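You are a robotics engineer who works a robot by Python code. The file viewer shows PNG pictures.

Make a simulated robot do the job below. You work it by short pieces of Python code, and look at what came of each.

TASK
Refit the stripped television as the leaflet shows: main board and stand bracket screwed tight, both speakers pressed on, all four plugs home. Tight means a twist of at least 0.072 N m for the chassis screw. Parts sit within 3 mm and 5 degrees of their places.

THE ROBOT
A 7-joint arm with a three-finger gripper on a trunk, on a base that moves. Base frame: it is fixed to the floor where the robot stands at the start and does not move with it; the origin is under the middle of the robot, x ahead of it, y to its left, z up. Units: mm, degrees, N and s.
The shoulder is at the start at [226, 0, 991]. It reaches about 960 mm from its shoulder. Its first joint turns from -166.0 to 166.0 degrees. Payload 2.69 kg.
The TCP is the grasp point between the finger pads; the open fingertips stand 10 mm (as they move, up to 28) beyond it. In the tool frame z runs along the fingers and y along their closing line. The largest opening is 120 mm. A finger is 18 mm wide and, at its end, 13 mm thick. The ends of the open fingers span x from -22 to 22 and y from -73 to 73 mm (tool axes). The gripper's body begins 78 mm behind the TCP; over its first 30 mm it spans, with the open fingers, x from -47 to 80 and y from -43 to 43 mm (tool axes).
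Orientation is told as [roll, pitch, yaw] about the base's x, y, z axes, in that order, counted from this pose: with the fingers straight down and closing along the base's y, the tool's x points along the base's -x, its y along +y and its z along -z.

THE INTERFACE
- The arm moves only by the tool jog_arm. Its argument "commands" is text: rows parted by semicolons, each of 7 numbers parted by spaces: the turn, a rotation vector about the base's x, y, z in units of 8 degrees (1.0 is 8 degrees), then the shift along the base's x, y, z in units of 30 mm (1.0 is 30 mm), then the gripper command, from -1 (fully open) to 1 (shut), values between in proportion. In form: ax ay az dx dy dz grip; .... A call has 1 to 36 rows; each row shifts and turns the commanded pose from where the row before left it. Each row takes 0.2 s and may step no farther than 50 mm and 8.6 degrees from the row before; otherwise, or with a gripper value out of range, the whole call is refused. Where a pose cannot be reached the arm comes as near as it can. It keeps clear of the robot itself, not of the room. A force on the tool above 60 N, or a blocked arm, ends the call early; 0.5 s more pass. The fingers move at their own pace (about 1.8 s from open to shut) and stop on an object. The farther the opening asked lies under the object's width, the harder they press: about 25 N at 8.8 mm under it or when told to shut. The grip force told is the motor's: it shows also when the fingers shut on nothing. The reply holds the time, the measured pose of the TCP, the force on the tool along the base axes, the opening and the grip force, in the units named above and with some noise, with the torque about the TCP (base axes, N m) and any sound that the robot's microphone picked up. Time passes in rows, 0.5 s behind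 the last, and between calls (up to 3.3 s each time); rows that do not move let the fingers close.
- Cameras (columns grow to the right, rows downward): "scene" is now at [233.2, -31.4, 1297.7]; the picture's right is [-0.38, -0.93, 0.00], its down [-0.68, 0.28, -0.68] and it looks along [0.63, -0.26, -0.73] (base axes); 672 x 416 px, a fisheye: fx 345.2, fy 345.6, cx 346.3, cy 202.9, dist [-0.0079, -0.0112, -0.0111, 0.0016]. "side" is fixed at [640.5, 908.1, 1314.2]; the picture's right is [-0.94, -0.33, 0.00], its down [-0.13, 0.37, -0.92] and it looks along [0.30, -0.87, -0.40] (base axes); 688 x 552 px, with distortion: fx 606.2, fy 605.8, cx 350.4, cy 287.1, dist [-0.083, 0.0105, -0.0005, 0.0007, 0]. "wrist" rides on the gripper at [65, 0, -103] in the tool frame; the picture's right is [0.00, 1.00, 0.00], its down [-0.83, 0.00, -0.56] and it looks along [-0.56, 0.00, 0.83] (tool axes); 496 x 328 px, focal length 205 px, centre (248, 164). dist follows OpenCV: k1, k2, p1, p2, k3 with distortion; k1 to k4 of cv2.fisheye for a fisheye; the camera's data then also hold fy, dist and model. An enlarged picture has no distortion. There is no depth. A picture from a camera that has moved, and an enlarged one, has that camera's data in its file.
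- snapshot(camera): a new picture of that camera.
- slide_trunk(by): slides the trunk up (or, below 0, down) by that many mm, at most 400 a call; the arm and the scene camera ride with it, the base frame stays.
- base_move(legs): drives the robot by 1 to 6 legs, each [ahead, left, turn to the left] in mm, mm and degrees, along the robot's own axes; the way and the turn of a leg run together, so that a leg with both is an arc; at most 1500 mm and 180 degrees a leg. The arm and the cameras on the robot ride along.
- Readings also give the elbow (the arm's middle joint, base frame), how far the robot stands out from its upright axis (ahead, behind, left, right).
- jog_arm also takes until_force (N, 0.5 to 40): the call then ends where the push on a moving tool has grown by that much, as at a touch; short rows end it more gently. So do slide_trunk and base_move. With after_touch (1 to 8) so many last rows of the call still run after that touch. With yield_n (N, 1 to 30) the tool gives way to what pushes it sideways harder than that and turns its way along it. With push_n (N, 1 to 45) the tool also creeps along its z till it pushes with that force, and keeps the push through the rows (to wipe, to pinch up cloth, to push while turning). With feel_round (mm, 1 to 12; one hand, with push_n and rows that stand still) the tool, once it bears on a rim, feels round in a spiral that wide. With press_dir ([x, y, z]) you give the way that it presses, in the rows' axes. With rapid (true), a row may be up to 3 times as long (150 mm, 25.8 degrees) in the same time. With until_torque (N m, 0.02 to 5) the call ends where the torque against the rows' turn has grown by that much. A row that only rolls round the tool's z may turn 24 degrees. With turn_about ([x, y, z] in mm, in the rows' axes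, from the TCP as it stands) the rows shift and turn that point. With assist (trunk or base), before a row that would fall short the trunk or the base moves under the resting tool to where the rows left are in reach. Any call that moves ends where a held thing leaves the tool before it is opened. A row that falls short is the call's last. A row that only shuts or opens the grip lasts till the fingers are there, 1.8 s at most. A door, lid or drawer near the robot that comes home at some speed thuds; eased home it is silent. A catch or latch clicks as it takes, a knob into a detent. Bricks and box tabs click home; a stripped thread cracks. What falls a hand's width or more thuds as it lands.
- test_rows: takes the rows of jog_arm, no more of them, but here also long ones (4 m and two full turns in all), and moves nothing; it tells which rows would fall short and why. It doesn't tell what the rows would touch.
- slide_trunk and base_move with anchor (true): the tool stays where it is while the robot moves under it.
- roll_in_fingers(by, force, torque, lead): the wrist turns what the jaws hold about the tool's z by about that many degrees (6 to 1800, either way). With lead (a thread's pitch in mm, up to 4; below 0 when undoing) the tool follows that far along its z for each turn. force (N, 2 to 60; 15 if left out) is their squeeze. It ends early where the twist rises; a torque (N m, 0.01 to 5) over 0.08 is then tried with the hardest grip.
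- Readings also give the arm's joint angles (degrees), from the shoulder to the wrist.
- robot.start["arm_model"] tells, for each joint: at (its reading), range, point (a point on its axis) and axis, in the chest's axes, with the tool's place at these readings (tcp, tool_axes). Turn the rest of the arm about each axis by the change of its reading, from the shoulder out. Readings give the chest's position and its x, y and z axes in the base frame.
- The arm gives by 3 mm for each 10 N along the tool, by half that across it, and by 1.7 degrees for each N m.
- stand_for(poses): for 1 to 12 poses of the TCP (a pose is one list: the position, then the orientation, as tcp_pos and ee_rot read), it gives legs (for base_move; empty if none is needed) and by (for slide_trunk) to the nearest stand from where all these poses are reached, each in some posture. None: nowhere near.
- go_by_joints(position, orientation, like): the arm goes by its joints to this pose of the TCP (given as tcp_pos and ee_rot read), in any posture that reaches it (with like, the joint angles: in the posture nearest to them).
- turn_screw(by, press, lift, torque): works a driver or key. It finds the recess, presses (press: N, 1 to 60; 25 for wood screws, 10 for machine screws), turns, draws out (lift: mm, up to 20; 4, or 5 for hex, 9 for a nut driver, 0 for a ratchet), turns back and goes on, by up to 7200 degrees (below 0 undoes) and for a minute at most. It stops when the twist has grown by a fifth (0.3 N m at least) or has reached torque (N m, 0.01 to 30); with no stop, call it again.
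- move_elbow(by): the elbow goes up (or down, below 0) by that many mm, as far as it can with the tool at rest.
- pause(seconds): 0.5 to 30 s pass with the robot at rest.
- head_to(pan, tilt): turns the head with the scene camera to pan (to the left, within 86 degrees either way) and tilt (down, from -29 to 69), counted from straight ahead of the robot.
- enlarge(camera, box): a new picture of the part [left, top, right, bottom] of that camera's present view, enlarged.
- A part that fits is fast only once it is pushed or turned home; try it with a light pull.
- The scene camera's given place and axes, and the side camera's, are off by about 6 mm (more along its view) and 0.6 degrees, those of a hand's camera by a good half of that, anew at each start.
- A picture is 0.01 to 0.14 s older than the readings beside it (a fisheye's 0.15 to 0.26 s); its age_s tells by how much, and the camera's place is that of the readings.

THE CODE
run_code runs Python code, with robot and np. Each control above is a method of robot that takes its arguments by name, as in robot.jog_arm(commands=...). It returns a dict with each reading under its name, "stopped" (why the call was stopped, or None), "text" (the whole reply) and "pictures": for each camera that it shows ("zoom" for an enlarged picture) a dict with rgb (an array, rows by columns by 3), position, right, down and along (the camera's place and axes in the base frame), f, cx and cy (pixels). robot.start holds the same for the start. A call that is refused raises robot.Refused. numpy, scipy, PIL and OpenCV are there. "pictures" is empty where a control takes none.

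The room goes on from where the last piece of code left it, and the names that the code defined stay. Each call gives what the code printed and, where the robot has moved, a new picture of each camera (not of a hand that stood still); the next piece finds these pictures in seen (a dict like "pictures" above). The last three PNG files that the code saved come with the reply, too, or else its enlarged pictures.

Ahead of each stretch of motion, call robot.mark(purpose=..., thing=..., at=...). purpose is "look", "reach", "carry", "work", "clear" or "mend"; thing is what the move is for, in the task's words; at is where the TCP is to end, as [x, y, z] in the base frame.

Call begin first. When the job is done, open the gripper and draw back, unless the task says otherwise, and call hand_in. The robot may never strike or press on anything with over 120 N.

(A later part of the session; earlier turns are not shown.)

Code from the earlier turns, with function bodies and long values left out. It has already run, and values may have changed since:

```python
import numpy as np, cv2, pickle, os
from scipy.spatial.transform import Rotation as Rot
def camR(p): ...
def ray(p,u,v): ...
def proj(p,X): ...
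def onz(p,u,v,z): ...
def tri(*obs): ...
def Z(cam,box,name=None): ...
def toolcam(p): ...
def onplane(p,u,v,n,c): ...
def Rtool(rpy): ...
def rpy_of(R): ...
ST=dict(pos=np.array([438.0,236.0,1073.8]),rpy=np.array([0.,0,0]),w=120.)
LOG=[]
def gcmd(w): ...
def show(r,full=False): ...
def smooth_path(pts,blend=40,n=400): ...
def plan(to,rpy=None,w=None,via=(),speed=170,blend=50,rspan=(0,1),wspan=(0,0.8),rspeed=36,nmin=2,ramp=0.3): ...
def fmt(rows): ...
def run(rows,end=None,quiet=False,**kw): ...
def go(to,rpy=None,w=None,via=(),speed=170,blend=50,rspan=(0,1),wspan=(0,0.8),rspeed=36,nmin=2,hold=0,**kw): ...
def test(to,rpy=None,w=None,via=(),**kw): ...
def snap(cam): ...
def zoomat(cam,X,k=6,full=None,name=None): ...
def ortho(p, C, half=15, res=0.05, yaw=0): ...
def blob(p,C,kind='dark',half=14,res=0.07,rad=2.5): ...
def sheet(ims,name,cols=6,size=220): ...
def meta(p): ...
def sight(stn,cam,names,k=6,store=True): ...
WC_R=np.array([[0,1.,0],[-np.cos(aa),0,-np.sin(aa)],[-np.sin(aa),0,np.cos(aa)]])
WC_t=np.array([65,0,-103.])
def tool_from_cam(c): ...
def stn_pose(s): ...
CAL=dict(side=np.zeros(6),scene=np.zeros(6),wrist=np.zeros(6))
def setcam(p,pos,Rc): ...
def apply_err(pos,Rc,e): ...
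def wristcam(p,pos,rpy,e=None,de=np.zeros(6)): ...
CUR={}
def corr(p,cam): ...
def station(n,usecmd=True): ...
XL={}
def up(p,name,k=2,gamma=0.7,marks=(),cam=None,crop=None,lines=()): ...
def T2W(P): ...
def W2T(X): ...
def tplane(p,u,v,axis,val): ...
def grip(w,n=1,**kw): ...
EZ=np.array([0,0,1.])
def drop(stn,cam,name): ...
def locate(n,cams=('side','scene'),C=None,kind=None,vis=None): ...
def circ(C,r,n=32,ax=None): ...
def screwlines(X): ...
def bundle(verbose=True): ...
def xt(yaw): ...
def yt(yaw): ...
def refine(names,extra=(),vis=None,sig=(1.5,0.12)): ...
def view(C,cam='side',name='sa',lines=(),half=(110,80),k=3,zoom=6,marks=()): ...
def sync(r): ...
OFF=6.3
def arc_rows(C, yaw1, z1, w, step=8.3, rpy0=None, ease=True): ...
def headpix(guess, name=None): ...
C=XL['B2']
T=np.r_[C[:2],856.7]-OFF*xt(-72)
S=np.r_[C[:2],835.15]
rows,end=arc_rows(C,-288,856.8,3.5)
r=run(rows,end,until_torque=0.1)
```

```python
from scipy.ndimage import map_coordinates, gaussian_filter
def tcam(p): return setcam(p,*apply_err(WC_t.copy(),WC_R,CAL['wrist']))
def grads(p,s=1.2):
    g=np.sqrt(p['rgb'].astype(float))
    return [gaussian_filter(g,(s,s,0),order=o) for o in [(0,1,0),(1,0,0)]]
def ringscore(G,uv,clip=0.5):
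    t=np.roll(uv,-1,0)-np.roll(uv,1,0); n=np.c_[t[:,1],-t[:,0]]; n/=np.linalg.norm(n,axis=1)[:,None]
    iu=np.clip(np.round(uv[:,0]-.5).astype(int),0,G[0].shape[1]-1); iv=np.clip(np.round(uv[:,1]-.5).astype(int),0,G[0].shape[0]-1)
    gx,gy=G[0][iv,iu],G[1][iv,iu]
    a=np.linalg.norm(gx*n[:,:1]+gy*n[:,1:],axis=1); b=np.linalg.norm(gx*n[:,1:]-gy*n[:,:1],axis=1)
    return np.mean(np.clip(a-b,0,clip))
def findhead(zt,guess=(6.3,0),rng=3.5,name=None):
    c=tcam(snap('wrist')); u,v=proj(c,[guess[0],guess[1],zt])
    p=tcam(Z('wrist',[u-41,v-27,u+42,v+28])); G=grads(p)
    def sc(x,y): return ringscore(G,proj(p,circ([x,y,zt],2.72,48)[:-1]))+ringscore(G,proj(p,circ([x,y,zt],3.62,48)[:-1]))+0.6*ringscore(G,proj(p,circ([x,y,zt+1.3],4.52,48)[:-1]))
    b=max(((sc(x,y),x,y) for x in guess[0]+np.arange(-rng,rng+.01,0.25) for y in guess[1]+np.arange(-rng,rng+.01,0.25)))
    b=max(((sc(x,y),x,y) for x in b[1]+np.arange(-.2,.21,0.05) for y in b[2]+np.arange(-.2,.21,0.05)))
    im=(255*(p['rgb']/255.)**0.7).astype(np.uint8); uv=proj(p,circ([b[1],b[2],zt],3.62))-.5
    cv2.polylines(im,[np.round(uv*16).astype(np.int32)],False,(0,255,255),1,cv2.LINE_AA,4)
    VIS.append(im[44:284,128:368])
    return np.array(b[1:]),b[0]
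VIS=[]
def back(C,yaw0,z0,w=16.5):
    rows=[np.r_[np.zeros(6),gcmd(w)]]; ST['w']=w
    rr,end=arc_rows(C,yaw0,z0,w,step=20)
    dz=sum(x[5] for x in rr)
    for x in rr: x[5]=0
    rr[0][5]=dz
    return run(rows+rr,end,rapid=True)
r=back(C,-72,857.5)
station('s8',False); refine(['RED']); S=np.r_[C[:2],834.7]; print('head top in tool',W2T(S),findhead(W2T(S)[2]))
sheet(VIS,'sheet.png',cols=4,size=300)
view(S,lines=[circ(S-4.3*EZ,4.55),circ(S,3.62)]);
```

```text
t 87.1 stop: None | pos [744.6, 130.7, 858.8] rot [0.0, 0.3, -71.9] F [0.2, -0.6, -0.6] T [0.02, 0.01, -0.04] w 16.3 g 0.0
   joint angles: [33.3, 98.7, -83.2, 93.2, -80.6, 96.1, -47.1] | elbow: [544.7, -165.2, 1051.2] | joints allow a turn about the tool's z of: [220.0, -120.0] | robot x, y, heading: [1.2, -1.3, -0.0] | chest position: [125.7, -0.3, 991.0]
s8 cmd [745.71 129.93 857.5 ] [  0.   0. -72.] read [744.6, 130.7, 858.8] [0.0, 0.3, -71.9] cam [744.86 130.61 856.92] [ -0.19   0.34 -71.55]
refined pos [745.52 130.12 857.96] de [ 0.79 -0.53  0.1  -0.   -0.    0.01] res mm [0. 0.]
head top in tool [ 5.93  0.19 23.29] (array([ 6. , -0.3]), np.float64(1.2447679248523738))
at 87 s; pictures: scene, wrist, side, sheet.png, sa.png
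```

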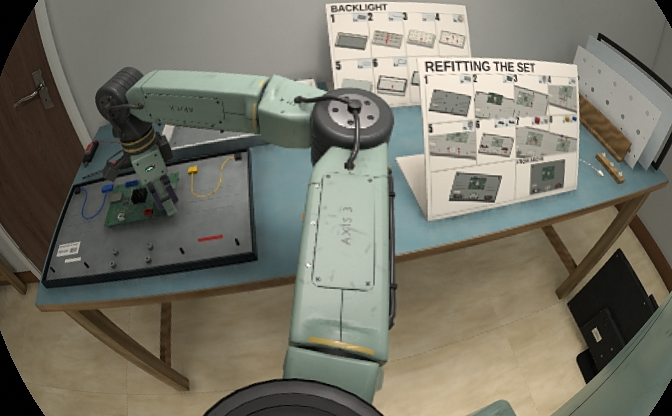

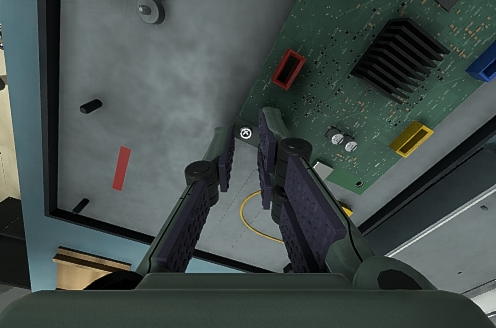

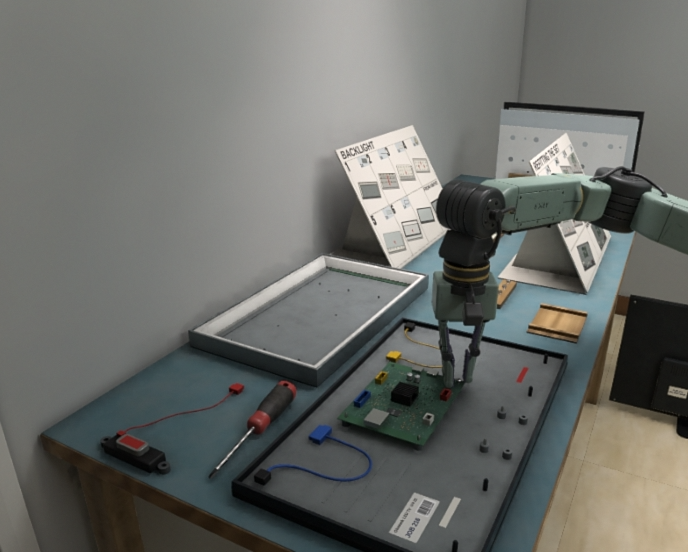

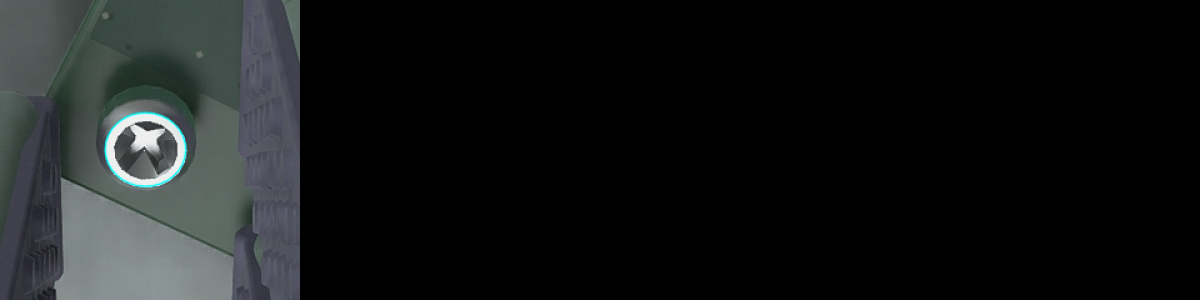

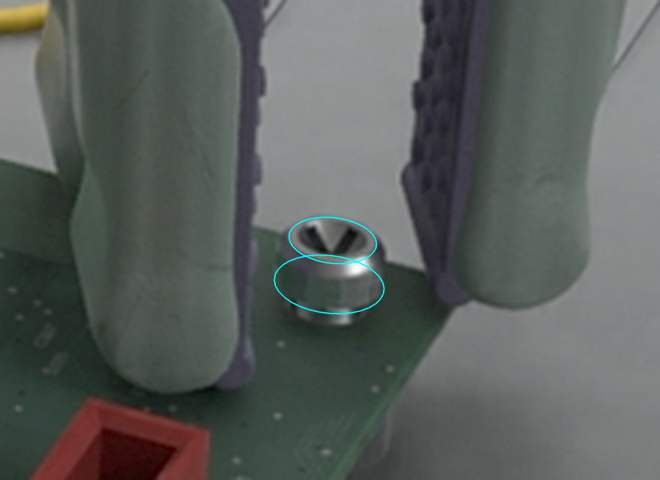

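```python
def stroke(C,yaw1,z1,w=3.5,tq=0.1,step=8.3,dz0=0):
    rows=[]
    if abs(dz0)>0.05: rows.append(np.r_[0,0,0,0,0,dz0/30,gcmd(w)]); ST['pos']=ST['pos']+[0,0,dz0]
    rows.append(np.r_[np.zeros(6),gcmd(w)]); ST['w']=w
    rr,end=arc_rows(C,yaw1,z1,w,step=step); y0=ST['rpy'][2]; z0=ST['pos'][2]
    r=run(rows+rr,end,until_torque=tq,**(dict(rapid=True) if step>8.5 else {}))
    if r['stopped']:
        y=r['ee_rot'][2]; mid=(y0+yaw1)/2; y=mid+(y-mid+180)%360-180
        ST['rpy']=np.array([0,0,y]); ST['pos']=np.r_[C[:2],z0+(z1-z0)*(y-y0)/(yaw1-y0)]-OFF*xt(y)
    return r
VIS=[]; top=834.7
for k in range(3):
    r=stroke(C,-288,856.7,dz0=-0.4); top-=0.47
    print('  end',findhead(856.5-top))
    if r['stopped'] or not 8.3<r['gripper_width']<9.8: break
    r=back(C,-72,857.3)
    station('s8',False); refine(['RED']); S=np.r_[C[:2],top]; h,sc=findhead(W2T(S)[2]); print('head top in tool',W2T(S),h,sc)
    if r['stopped'] or abs(h[0]-OFF)>1.7 or abs(h[1])>1.7: break
sheet(VIS,'sheet.png',cols=6,size=220)
view(S,lines=[circ(S-4.3*EZ,4.55),circ(S,3.62)]);
```

```text
t 93.8 stop: None | pos [744.2, 140.7, 857.2] rot [0.2, 0.4, 71.7] F [-2.8, -2.3, 1.3] T [-0.07, 0.09, 0.0] w 8.7 g 12.4
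   joint angles: [31.5, 112.4, -96.7, 92.5, -67.7, 83.2, 166.5] | elbow: [531.7, -143.9, 1122.1] | joints allow a turn about the tool's z of: [10.0, -340.0] | robot x, y, heading: [1.2, -1.3, -0.0] | chest position: [125.6, -0.4, 990.9]
  end (array([ 6. , -0.1]), np.float64(0.8326393873561884))
t 97.0 stop: None | pos [744.4, 130.2, 857.0] rot [-0.2, 0.2, -71.9] F [-0.5, 0.5, 0.1] T [-0.05, 0.0, 0.0] w 16.9 g 0.0
   joint angles: [33.3, 98.2, -83.0, 93.3, -81.0, 96.5, -47.1] | elbow: [542.0, -165.1, 1046.1] | joints allow a turn about the tool's z of: [220.0, -120.0] | robot x, y, heading: [1.2, -1.3, -0.0] | chest position: [125.7, -0.3, 990.9]
s8 cmd [745.71 129.93 857.3 ] [  0.   0. -72.] read [744.4, 130.2, 857.0] [-0.2, 0.2, -71.9] cam [745.56 129.77 855.58] [ -0.23   0.28 -71.61]
refined pos [745.21 129.5  856.61] de [ 0.23 -0.48  0.32 -0.    0.    0.01] res mm [0. 0.]
head top in tool [ 6.46  0.72 22.41] [6.5  0.25] 1.2190443508600572
t 103.8 stop: None | pos [746.0, 141.7, 855.7] rot [0.0, 0.3, 71.8] F [1.6, 0.0, -0.2] T [0.05, -0.03, 0.0] w 8.9 g 18.0
   joint angles: [31.5, 112.7, -96.9, 92.7, -67.6, 82.9, 166.4] | elbow: [530.0, -147.0, 1125.1] | joints allow a turn about the tool's z of: [10.0, -340.0] | robot x, y, heading: [1.2, -1.3, -0.0] | chest position: [125.8, -0.3, 990.5]
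  end (array([ 6.55, -0.1 ]), np.float64(0.9339624634147012))
t 107.0 stop: None | pos [745.7, 130.9, 857.5] rot [-0.3, 0.2, -71.5] F [-0.7, 0.2, -0.7] T [0.01, -0.02, 0.0] w 16.5 g 0.1
   joint angles: [33.1, 98.5, -83.1, 93.0, -80.8, 96.4, -47.4] | elbow: [542.4, -165.8, 1048.5] | joints allow a turn about the tool's z of: [220.0, -120.0] | robot x, y, heading: [1.2, -1.3, -0.0] | chest position: [125.7, -0.3, 991.1]
s8 cmd [745.71 129.93 857.3 ] [  0.   0. -72.] read [745.7, 130.9, 857.5] [-0.3, 0.2, -71.5] cam [746.46 131.84 857.88] [ -0.17   0.2  -71.38]
refined pos [746.53 130.95 857.85] de [ 0.45 -0.42  0.16 -0.   -0.    0.01] res mm [0. 0.]
head top in tool [ 5.51 -0.94 24.11] [ 5.7  -1.05] 1.216158120943963
t 114.2 stop: None | pos [744.8, 142.6, 858.4] rot [-0.1, 0.1, 72.0] F [-0.1, 0.0, -0.5] T [0.0, -0.04, -0.04] w 8.6 g 13.5
   joint angles: [31.9, 111.6, -95.8, 92.8, -68.6, 83.7, 166.6] | elbow: [530.7, -147.6, 1122.0] | joints allow a turn about the tool's z of: [10.0, -340.0] | robot x, y, heading: [1.2, -1.3, -0.0] | chest position: [125.9, -0.3, 991.3]
  end (array([ 6.35, -0.  ]), np.float64(0.8842291689843168))
t 118.1 stop: None | pos [744.8, 131.1, 858.7] rot [-0.1, 0.1, -71.7] F [0.1, 0.5, 0.5] T [-0.03, 0.01, -0.01] w 16.1 g 0.1
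   joint angles: [33.2, 98.0, -82.5, 93.3, -81.3, 97.0, -47.0] | elbow: [540.6, -165.8, 1046.3] | joints allow a turn about the tool's z of: [220.0, -120.0] | robot x, y, heading: [1.2, -1.3, -0.0] | chest position: [125.7, -0.3, 990.9]
s8 cmd [745.71 129.93 857.3 ] [  0.   0. -72.] read [744.8, 131.1, 858.7] [-0.1, 0.1, -71.7] cam [744.69 129.72 858.44] [ -0.2    0.23 -71.55]
refined pos [745.14 130.17 858.6 ] de [ 0.39 -0.24  0.03 -0.   -0.    0.01] res mm [0. 0.]
head top in tool [ 5.82  0.57 25.32] [6.   0.45] 1.238730225856949
at 118 s; pictures: scene, wrist, side, sheet.png, sa.png
```

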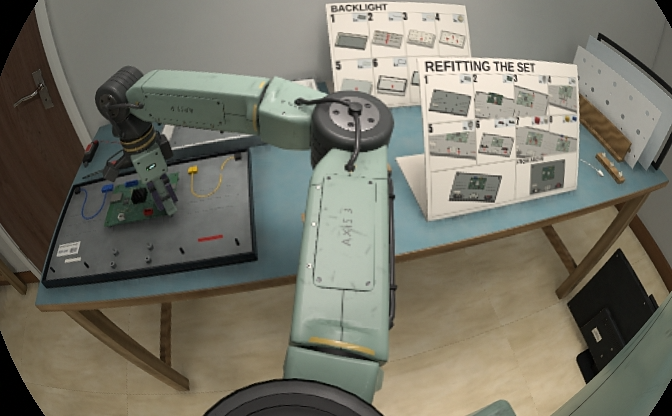

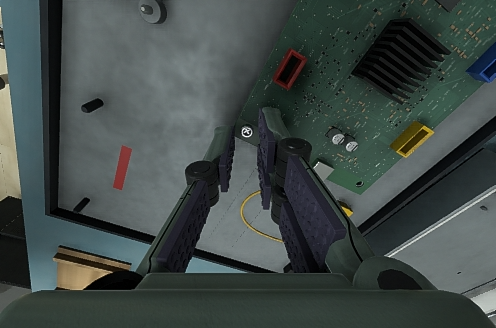

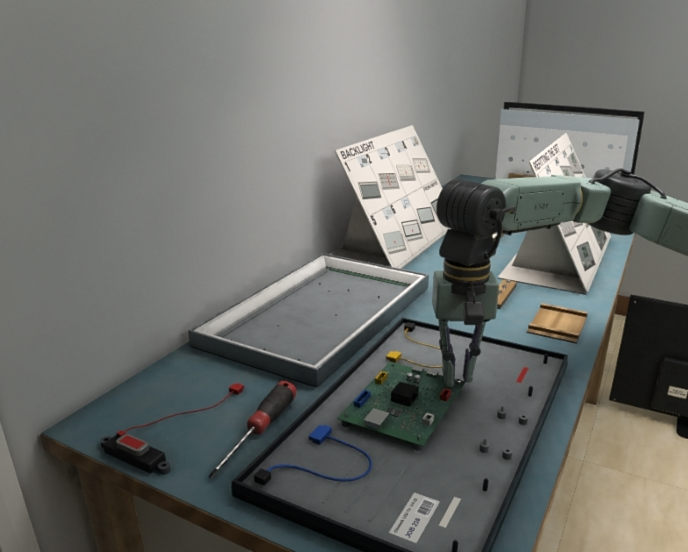

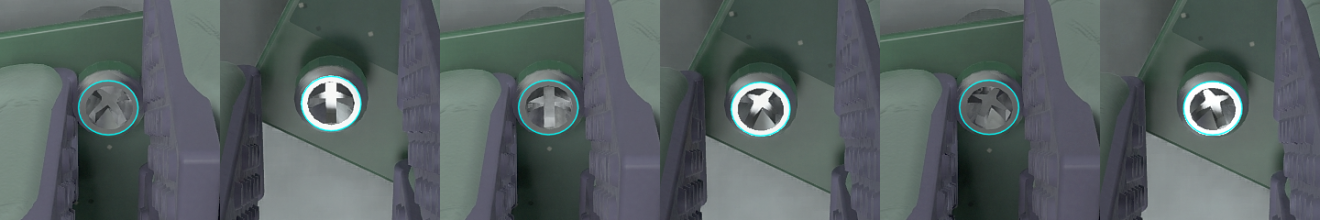

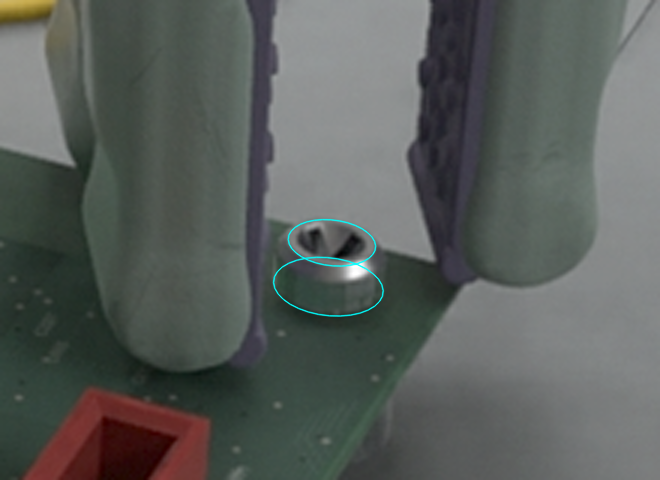

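```python
ST['pos'][2]=858.5
VIS=[]; findhead(W2T(S)[2])
r=stroke(C,-288,856.6,w=2,tq=0.11,dz0=-1.6); print(ST); print(findhead(856.7-832.9))
sheet(VIS,'sheet.png',cols=4,size=300)
```

```text
t 124.3 stop: None | pos [745.4, 140.5, 856.8] rot [0.1, 0.2, 71.9] F [-1.8, -2.6, 0.6] T [-0.11, 0.05, 0.01] w 8.7 g 24.1
   joint angles: [31.8, 111.0, -95.5, 92.7, -69.1, 84.1, 166.8] | elbow: [530.1, -148.4, 1116.2] | joints allow a turn about the tool's z of: [10.0, -340.0] | robot x, y, heading: [1.1, -1.3, -0.0] | chest position: [125.7, -0.6, 992.0]
{'pos': array([745.71, 141.91, 856.6 ]), 'rpy': array([   0.,    0., -288.]), 'w': 2}
(array([ 5.75, -0.1 ]), np.float64(0.8957408071768612))
at 124 s; pictures: scene, wrist, side, sheet.png
```

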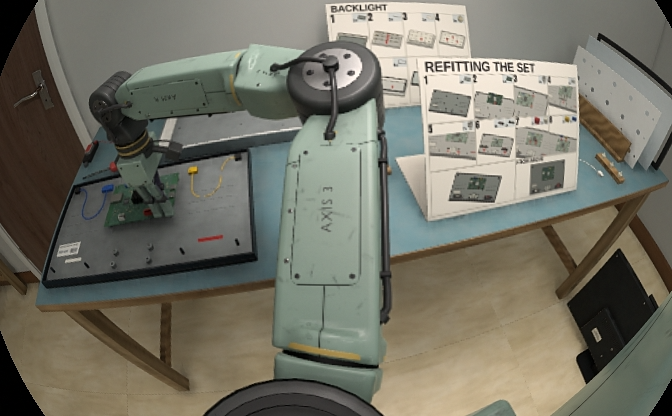

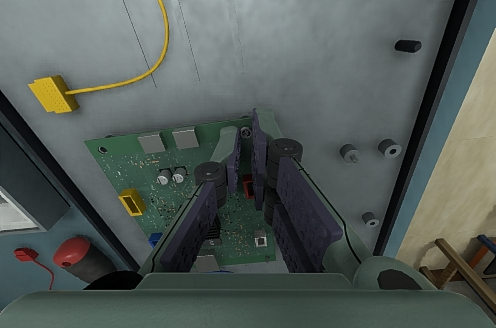

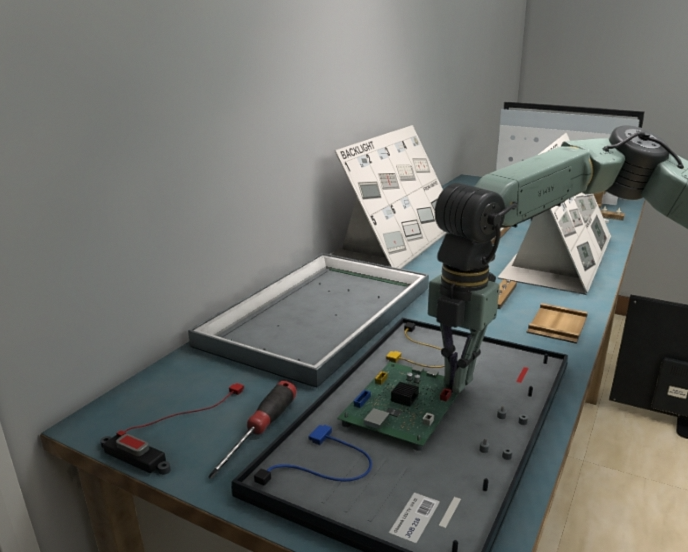

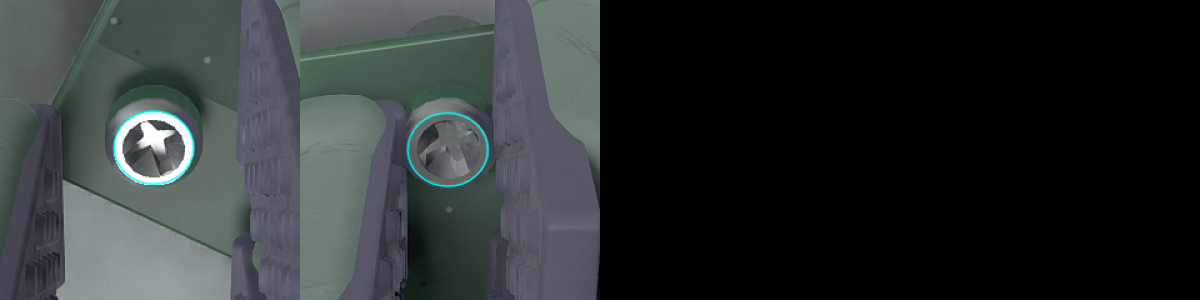

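```python
VIS=[]
r=back(C,-72,857.3)
station('s8',False); refine(['RED']); S=np.r_[C[:2],832.85]; h,sc=findhead(W2T(S)[2]); print('head top in tool',W2T(S),h,sc)
view(S,lines=[circ(S-4.3*EZ,4.55),circ(S,3.62)]);
zt=T2W([0,0,0])[2]; ST['pos'][2]=(zt+ST['pos'][2])/2
if abs(h[0]-OFF)<1.7 and abs(h[1])<1.7:
    r=stroke(C,-288,856.6,w=2,tq=0.11,dz0=856.9-ST['pos'][2]); print(ST); print(findhead(856.7-832.7))
sheet(VIS,'sheet.png',cols=4,size=300)
```

```text
t 127.5 stop: None | pos [745.6, 129.5, 857.8] rot [-0.1, 0.4, -71.6] F [0.3, 0.1, 0.5] T [-0.01, 0.0, 0.04] w 16.9 g 0.0
   joint angles: [33.5, 97.8, -82.5, 93.4, -81.4, 96.8, -47.3] | elbow: [541.2, -164.1, 1045.3] | joints allow a turn about the tool's z of: [220.0, -120.0] | robot x, y, heading: [1.2, -1.3, -0.0] | chest position: [125.8, -0.4, 991.5]
s8 cmd [745.71 129.93 857.3 ] [  0.   0. -72.] read [745.6, 129.5, 857.8] [-0.1, 0.4, -71.6] cam [745.53 127.92 857.47] [ -0.18   0.38 -71.48]
refined pos [745.96 128.57 857.56] de [ 0.4  -0.14 -0.07 -0.   -0.    0.  ] res mm [0. 0.]
head top in tool [ 7.5   0.3  24.76] [7.55 0.25] 1.2085427814420147
t 134.6 stop: None | pos [745.5, 146.8, 857.5] rot [-0.3, -0.6, 72.1] F [3.3, 6.9, -0.2] T [0.14, -0.06, 0.03] w 8.0 g 25.1
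   joint angles: [31.8, 111.0, -95.2, 93.0, -69.4, 83.5, 167.2] | elbow: [531.2, -146.3, 1116.6] | joints allow a turn about the tool's z of: [10.0, -340.0] | robot x, y, heading: [1.3, -1.3, -0.0] | chest position: [126.0, -0.1, 991.5]
{'pos': array([745.71, 141.91, 856.6 ]), 'rpy': array([   0.,    0., -288.]), 'w': 2}
(array([ 9.9 , -0.55]), np.float64(0.8253483863573481))
at 135 s; pictures: scene, wrist, side, sa.png, sheet.png
```

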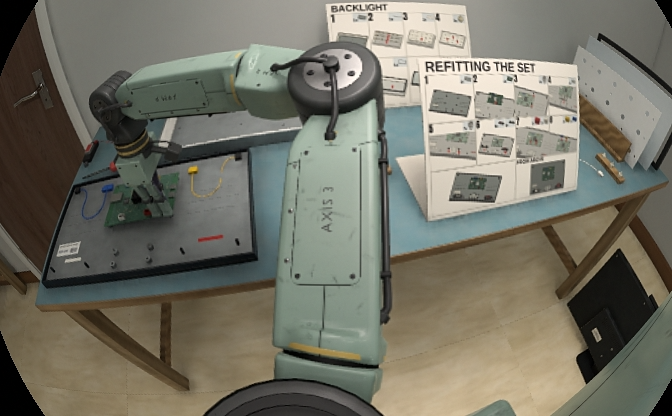

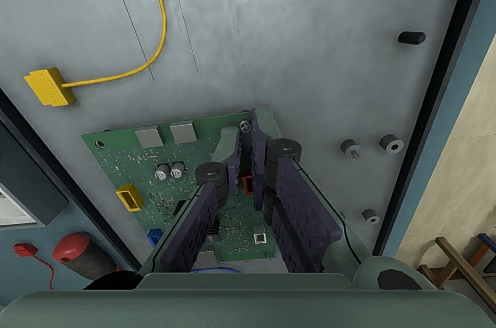

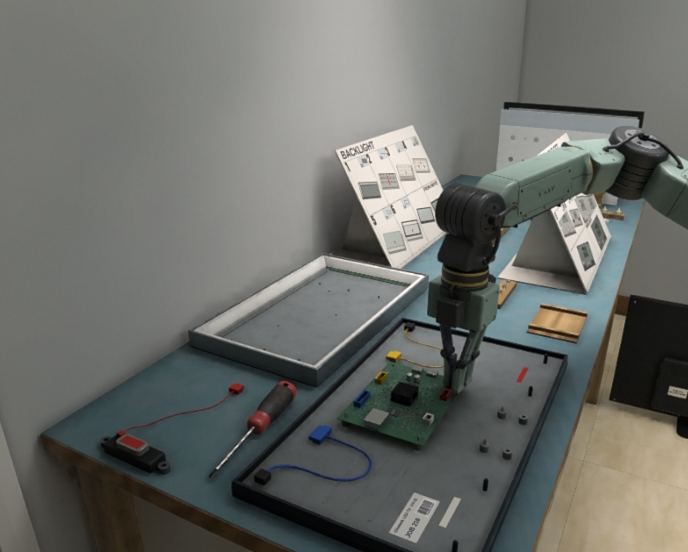

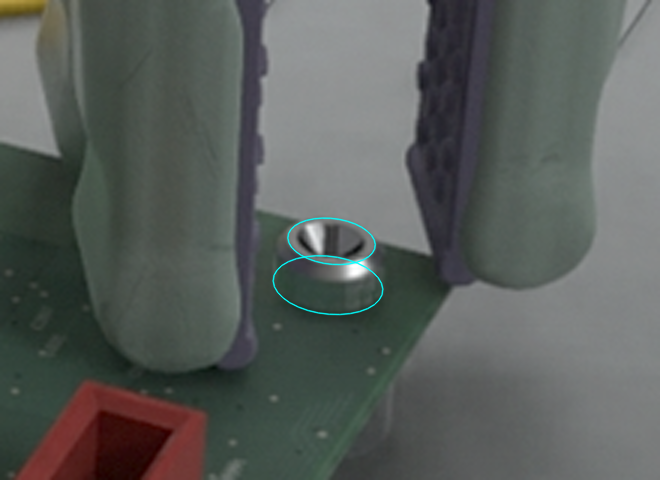

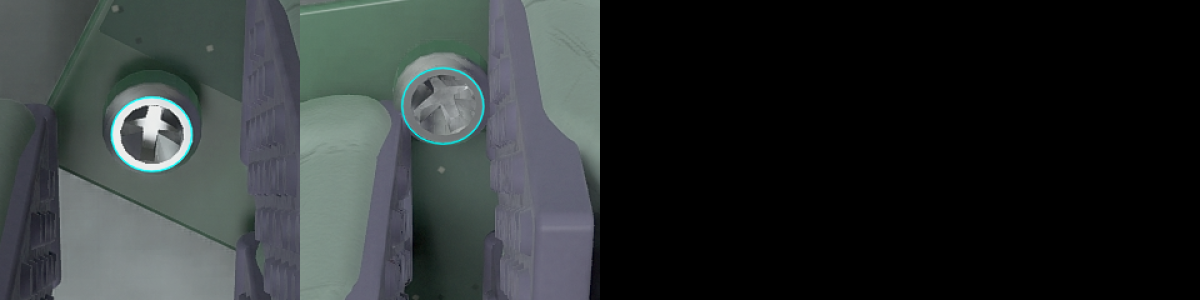

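```python
VIS=[]
r=back(C,-170,857.1)
station('s8',False); refine(['K1','RED'],vis=VIS); S=np.r_[C[:2],832.7]; h,sc=findhead(W2T(S)[2]); print('head top in tool',W2T(S),h,sc)
view(S,'scene','ha',lines=[circ(S-4.3*EZ,4.55),circ(S,3.62)]);
sheet(VIS,'sheet.png',cols=4,size=300)
```

```text
t 137.3 stop: None | pos [737.4, 133.8, 856.8] rot [-0.2, 0.1, -169.8] F [0.9, 0.1, -0.8] T [0.01, -0.02, -0.06] w 16.8 g 0.0
   joint angles: [34.0, 103.0, -87.0, 95.3, -76.8, 91.6, 51.5] | elbow: [536.9, -168.5, 1077.3] | joints allow a turn about the tool's z of: [130.0, -220.0] | robot x, y, heading: [1.2, -1.3, -0.0] | chest position: [125.8, -0.4, 991.5]
s8 cmd [737.56 134.83 857.1 ] [   0.    0. -170.] read [737.4, 133.8, 856.8] [-0.2, 0.1, -169.8] cam [737.18 135.01 857.74] [  -0.15    0.14 -169.54]
refined pos [742.27 134.55 861.39] de [4.98 0.14 4.12 1.18 0.02 0.62] res mm [-0.04  0.17  0.04 -0.18]
head top in tool [ 1.56 -0.4  28.72] [ 5.35 -0.5 ] 0.8769774042103494
at 137 s; pictures: scene, wrist, side, ha.png, sheet.png
```

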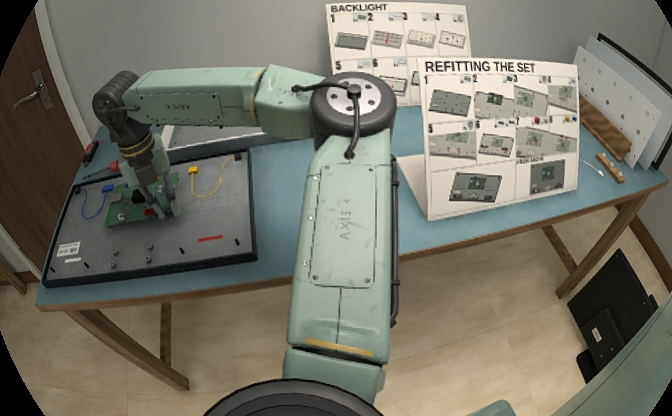

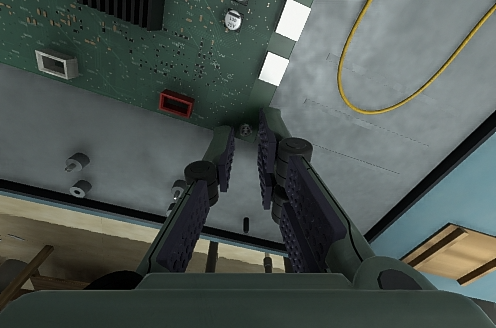

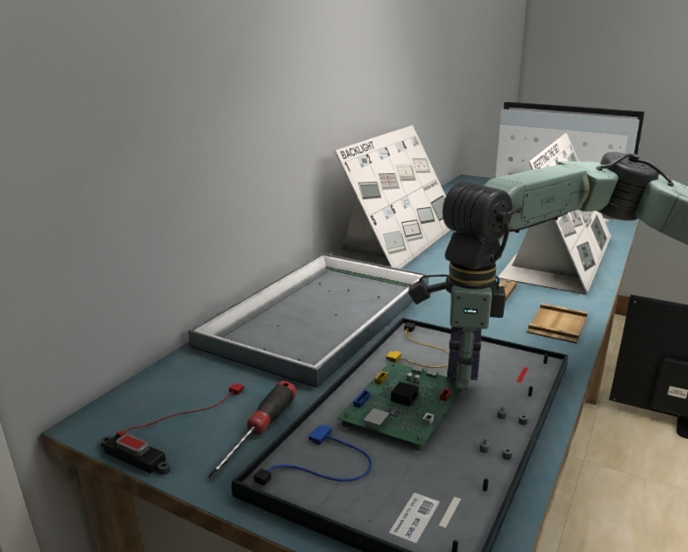

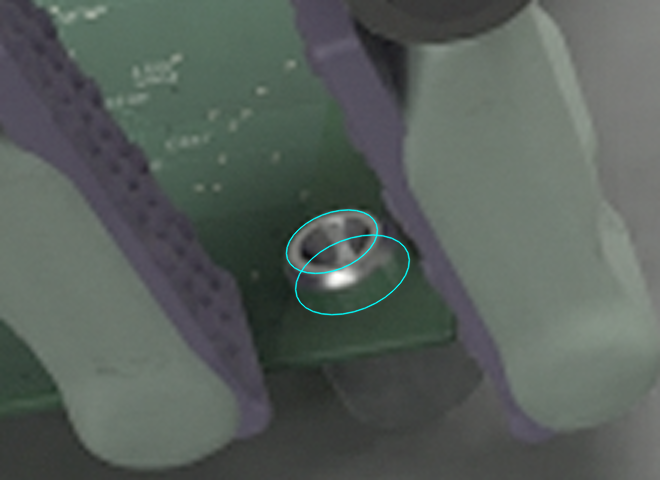

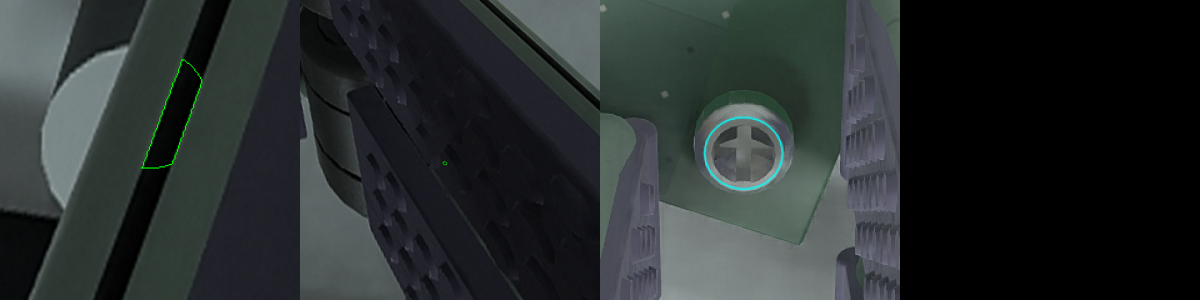

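```python
CUR['de']=np.zeros(6); VIS=[]
h,sc=findhead(W2T(S)[2]); print(h,sc)
d=(h[0]-6.0)*xt(-170)+h[1]*yt(-170)+[0,0,-0.4]
r=run([np.r_[0,0,0,d/30,gcmd(16.5)],np.r_[np.zeros(6),1],np.r_[np.zeros(6),1]]); ST['pos'][2]-=0.4; ST['w']=0
print(findhead(24.1))
rr,end=arc_rows(C,-206,ST['pos'][2],0,step=3)
r=run(rr,end,until_torque=0.09)
print(findhead(24.1))
sheet(VIS,'sheet.png',cols=3,size=400)
```

```text
[ 7.1  -0.45] 1.148372312625996
t 138.3 stop: None | pos [737.7, 134.6, 856.5] rot [-0.2, 0.1, -169.8] F [-0.1, 0.3, 0.3] T [0.0, 0.0, 0.04] w 8.8 g 25.4
   mean force: [-0.12, 0.53, -0.02] | joint angles: [33.8, 102.9, -87.1, 95.0, -76.8, 91.6, 51.4] | elbow: [538.8, -166.3, 1073.0] | joints allow a turn about the tool's z of: [130.0, -220.0] | robot x, y, heading: [1.2, -1.3, -0.0] | chest position: [125.8, -0.4, 991.5]
(array([ 6., -0.]), np.float64(1.0066448381741955))
t 141.4 stop: None | pos [738.2, 138.0, 856.9] rot [-0.1, 0.0, 154.4] F [0.4, 1.2, -0.3] T [0.03, -0.03, 0.06] w 8.8 g 24.8
   joint angles: [33.4, 104.6, -88.8, 94.6, -75.4, 89.9, 87.1] | elbow: [535.2, -159.2, 1081.4] | joints allow a turn about the tool's z of: [90.0, -260.0] | robot x, y, heading: [1.2, -1.3, -0.0] | chest position: [125.8, -0.4, 992.0]
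(array([ 5.  , -0.05]), np.float64(1.0308602125424133))
at 141 s; pictures: scene, wrist, side, sheet.png
```

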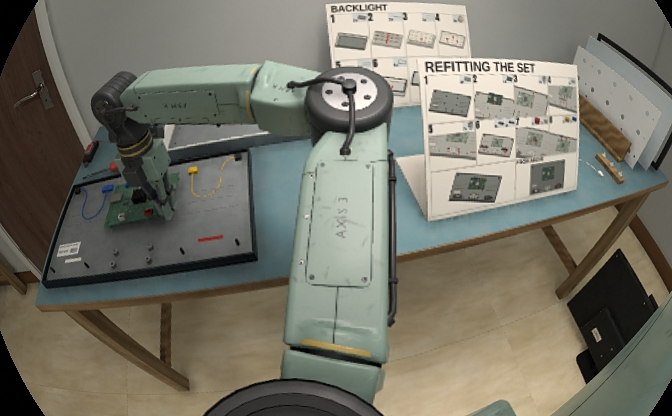

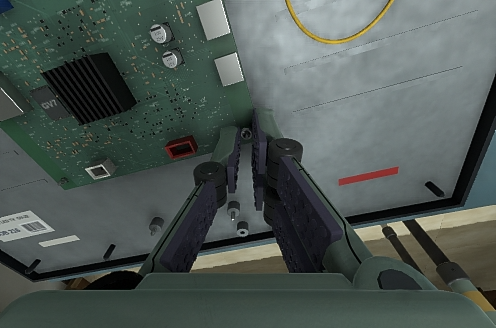

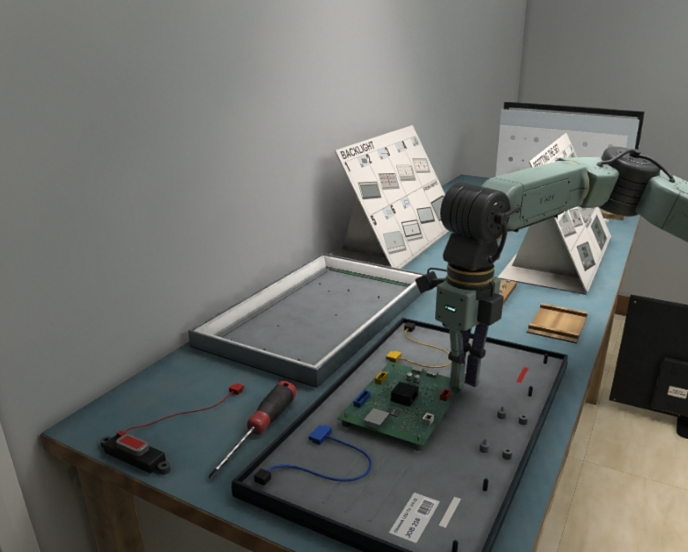

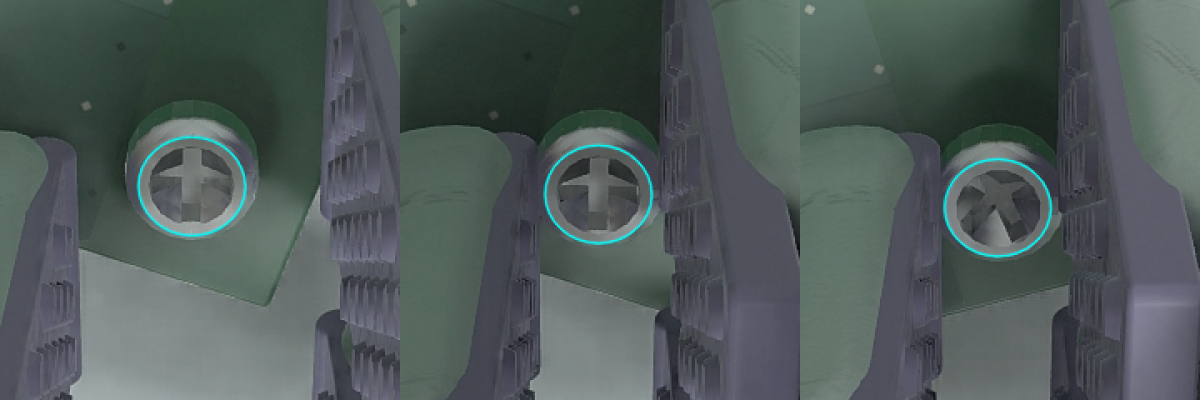

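```python
def wrench(n=8):
    Fs=[];Ts=[]
    for i in range(n):
        r=robot.pause(seconds=0.5); Fs.append(r.get('mean force',r['wrist_force'])); Ts.append(r['ft_torque'])
    LOG.append({k:v for k,v in r.items() if k!='pictures'})
    print('Tz',[t[2] for t in Ts]); print('F',np.mean(Fs,0),'T',np.round(np.mean(Ts,0),3).tolist()); return r
r=wrench(6); print(r['text'])
free=[l['ft_torque'] for l in LOG if np.linalg.norm(l['wrist_force'])<1.3 and l['grasp_force']<1]
print(len(free),np.mean(free,0).round(3).tolist(),np.std(free,0).round(3).tolist())
```

```text
Tz [0.02, 0.03, 0.0, -0.02, 0.01, 0.02]
F [1.16 1.24 0.16] T [0.027, -0.012, 0.01]
time: 144.4
tcp_pos: [738.2, 138.0, 856.9]
ee_rot: [-0.1, 0.0, 154.3]
wrist_force: [0.9, 0.5, 1.0]
mean force: [1.3, 0.7, 0.08]
ft_torque: [0.04, -0.02, 0.02]
gripper_width: 8.8
grasp_force: 25.3
joint angles: [33.4, 104.6, -88.8, 94.6, -75.4, 89.9, 87.1]
elbow: [535.2, -159.2, 1081.4]
trunk travel left (down, up): [-568.0, 45.0]
robot x, y, heading: [1.2, -1.3, -0.0]
stands out: [822.0, 306.0, 306.0, 306.0]
chest position: [125.8, -0.4, 992.0]
chest axes: [[1.0, 0.0, -0.0001], [0.0, 1.0, -0.0001], [0.0001, 0.0001, 1.0]]
head pan, tilt: [-22.1, 47.3]
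13 [-0.004, -0.0, -0.008] [0.021, 0.015, 0.025]
at 144 s; pictures: scene, wrist, side
```

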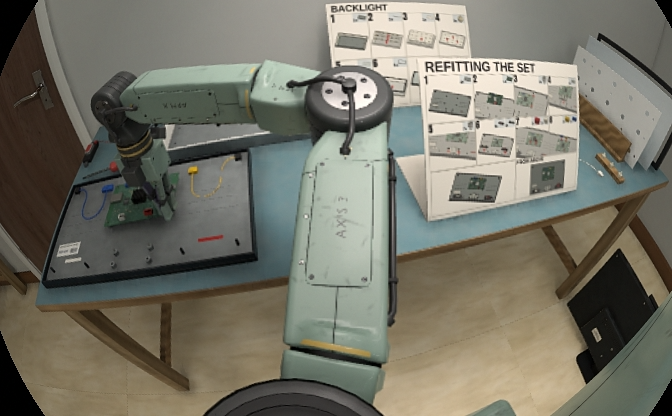

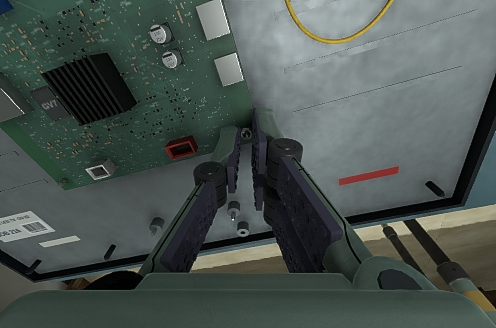

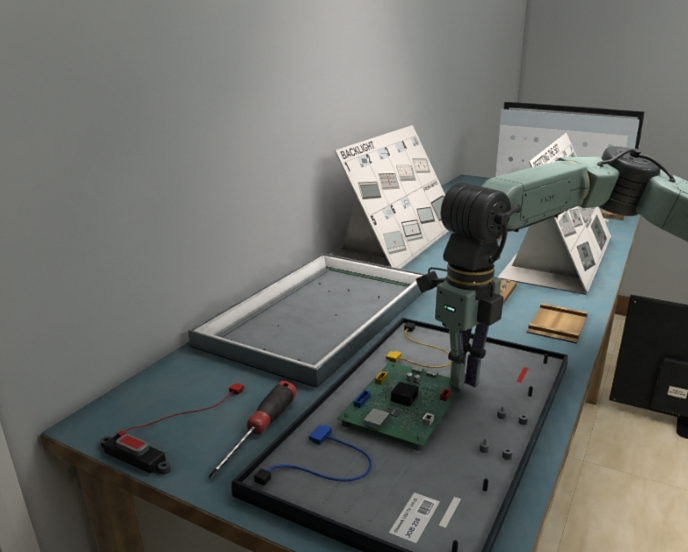

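```python
def gauge(tq,by=12,step=3):
    y0=ST['rpy'][2]; z0=ST['pos'][2]
    rr,end=arc_rows(C,y0-by,z0,0,step=step); r=run(rr,end,until_torque=tq)
    if r['stopped']:
        y=y0+(r['ee_rot'][2]-y0+180)%360-180; ST['rpy']=np.array([0,0,y]); ST['pos']=np.r_[C[:2],z0]-OFF*xt(y)
    print(findhead(24.1)); return r
VIS=[]; findhead(24.1)
r=gauge(0.07,by=16,step=4)
if not r['stopped']: r=gauge(0.04,by=16,step=4)
sheet(VIS,'sheet.png',cols=3,size=400)
```

```text
t 145.3 stop: stopped in row 3: the torque grew by the amount asked; the commanded pose is now the measured one | pos [738.3, 138.3, 856.9] rot [-0.1, 0.1, 151.6] F [-0.3, 0.2, -0.5] T [0.04, -0.05, -0.03] w 8.8 g 24.8
   joint angles: [33.4, 104.9, -89.0, 94.6, -75.2, 89.6, 89.8] | elbow: [533.6, -162.2, 1083.8] | joints allow a turn about the tool's z of: [90.0, -260.0] | robot x, y, heading: [1.2, -1.3, -0.0] | chest position: [125.8, -0.4, 992.1] | stopped in row 3: the torque grew by the amount asked; the commanded pose is now the measured one
(array([5.  , 0.05]), np.float64(0.9680920377207478))
at 145 s; pictures: scene, wrist, side, sheet.png
```

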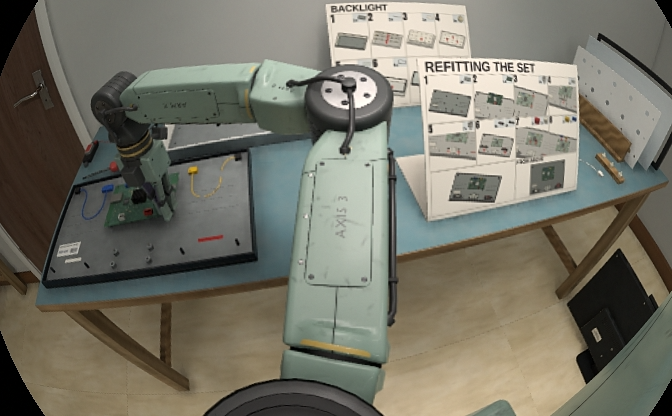

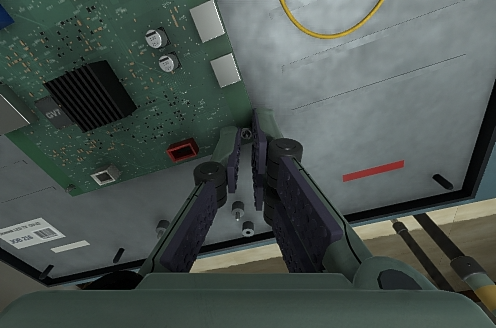

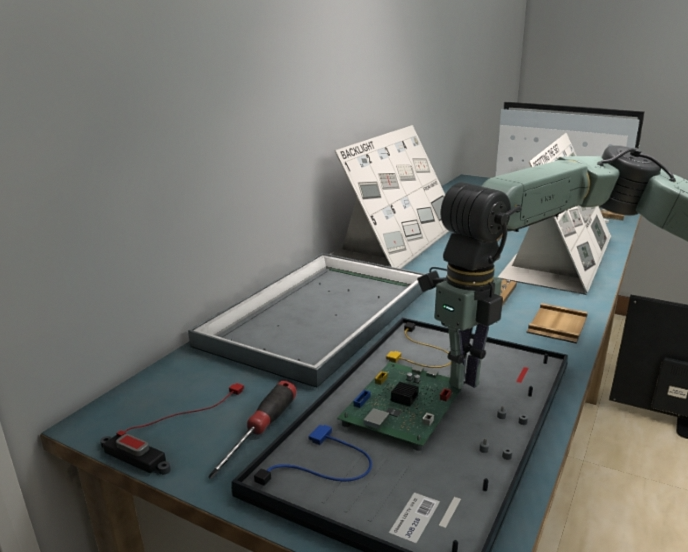

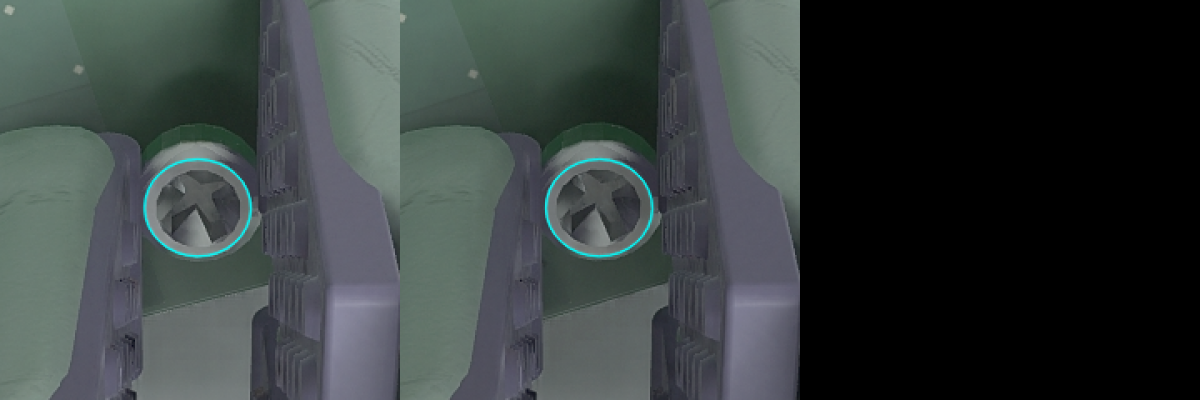

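```python
OFFV=np.array([6.3,0,0])
def offw(yaw): return Rtool([0,0,yaw])@OFFV
def arc_rows(C,yaw1,z1,w,step=8.3,ease=True):
    y0=ST['rpy'][2]; d=yaw1-y0; n=int(np.ceil(abs(d)/step))+(1 if ease and step>9 else 0); n=max(n,2)
    wts=np.ones(n)
    if ease and step>9 and n>3: wts[0]=wts[-1]=0.5
    f=np.r_[0,np.cumsum(wts)]/wts.sum()
    e0=ST['pos']-(np.r_[C[:2],ST['pos'][2]]-offw(y0))
    X=np.array([np.r_[C[:2],ST['pos'][2]+k*(z1-ST['pos'][2])]-offw(y0+k*d)+(1-k)*e0 for k in f])
    E=np.array([[ST['rpy'][0]*(1-k),ST['rpy'][1]*(1-k),y0+k*d] for k in f])
    Rs=Rot.from_euler('xyz',E,degrees=True); dr=(Rs[1:]*Rs[:-1].inv()).as_rotvec(degrees=True); dx=np.diff(X,axis=0)
    return [np.r_[dr[i]/8,dx[i]/30,gcmd(w)] for i in range(n)],dict(pos=X[-1],rpy=E[-1],w=w)
VIS=[]
y=ST['rpy'][2]; Rt=Rtool([0,0,y])
d=Rt@np.array([5.0,-1.0,0])
r=run([np.r_[np.zeros(6),gcmd(16)],np.r_[0,0,0,d/60,gcmd(16)],np.r_[0,0,0,d/60,gcmd(16)],np.r_[np.zeros(6),gcmd(16)]])
h,sc=findhead(24.1,(0,1)); print(h,sc)
if abs(h[0])<1.5 and abs(h[1]-1)<1.5:
    r=grip(0,3); h,sc=findhead(24.1,(0,1),rng=1.5); print(h,sc)
sheet(VIS,'sheet.png',cols=3,size=400)
view(S,'side','sa'); view(S,'scene','ha');
```

```text
t 146.5 stop: None | pos [744.0, 136.9, 857.4] rot [-0.1, 0.1, 151.6] F [0.3, -0.7, 1.0] T [-0.01, 0.01, 0.03] w 16.1 g 0.0
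   joint angles: [33.2, 104.8, -89.1, 93.8, -75.3, 89.7, 89.1] | elbow: [536.4, -160.7, 1084.7] | joints allow a turn about the tool's z of: [90.0, -260.0] | robot x, y, heading: [1.2, -1.3, -0.0] | chest position: [125.8, -0.4, 992.0]
[0.75 0.45] 1.146848791379184
t 147.6 stop: None | pos [744.4, 138.6, 857.2] rot [-0.3, 0.1, 151.7] F [3.7, 2.8, 0.3] T [0.09, -0.07, 0.04] w 2.6 g 22.6
   mean force: [1.83, 1.18, -0.12] | joint angles: [33.1, 104.8, -89.1, 93.7, -75.4, 89.5, 89.0] | elbow: [537.0, -160.7, 1086.6] | joints allow a turn about the tool's z of: [90.0, -260.0] | robot x, y, heading: [1.2, -1.3, -0.0] | chest position: [126.1, -0.2, 992.0]
[0.05 2.45] 0.5709099663250268
at 148 s; pictures: scene, wrist, side, sheet.png, sa.png, ha.png
```

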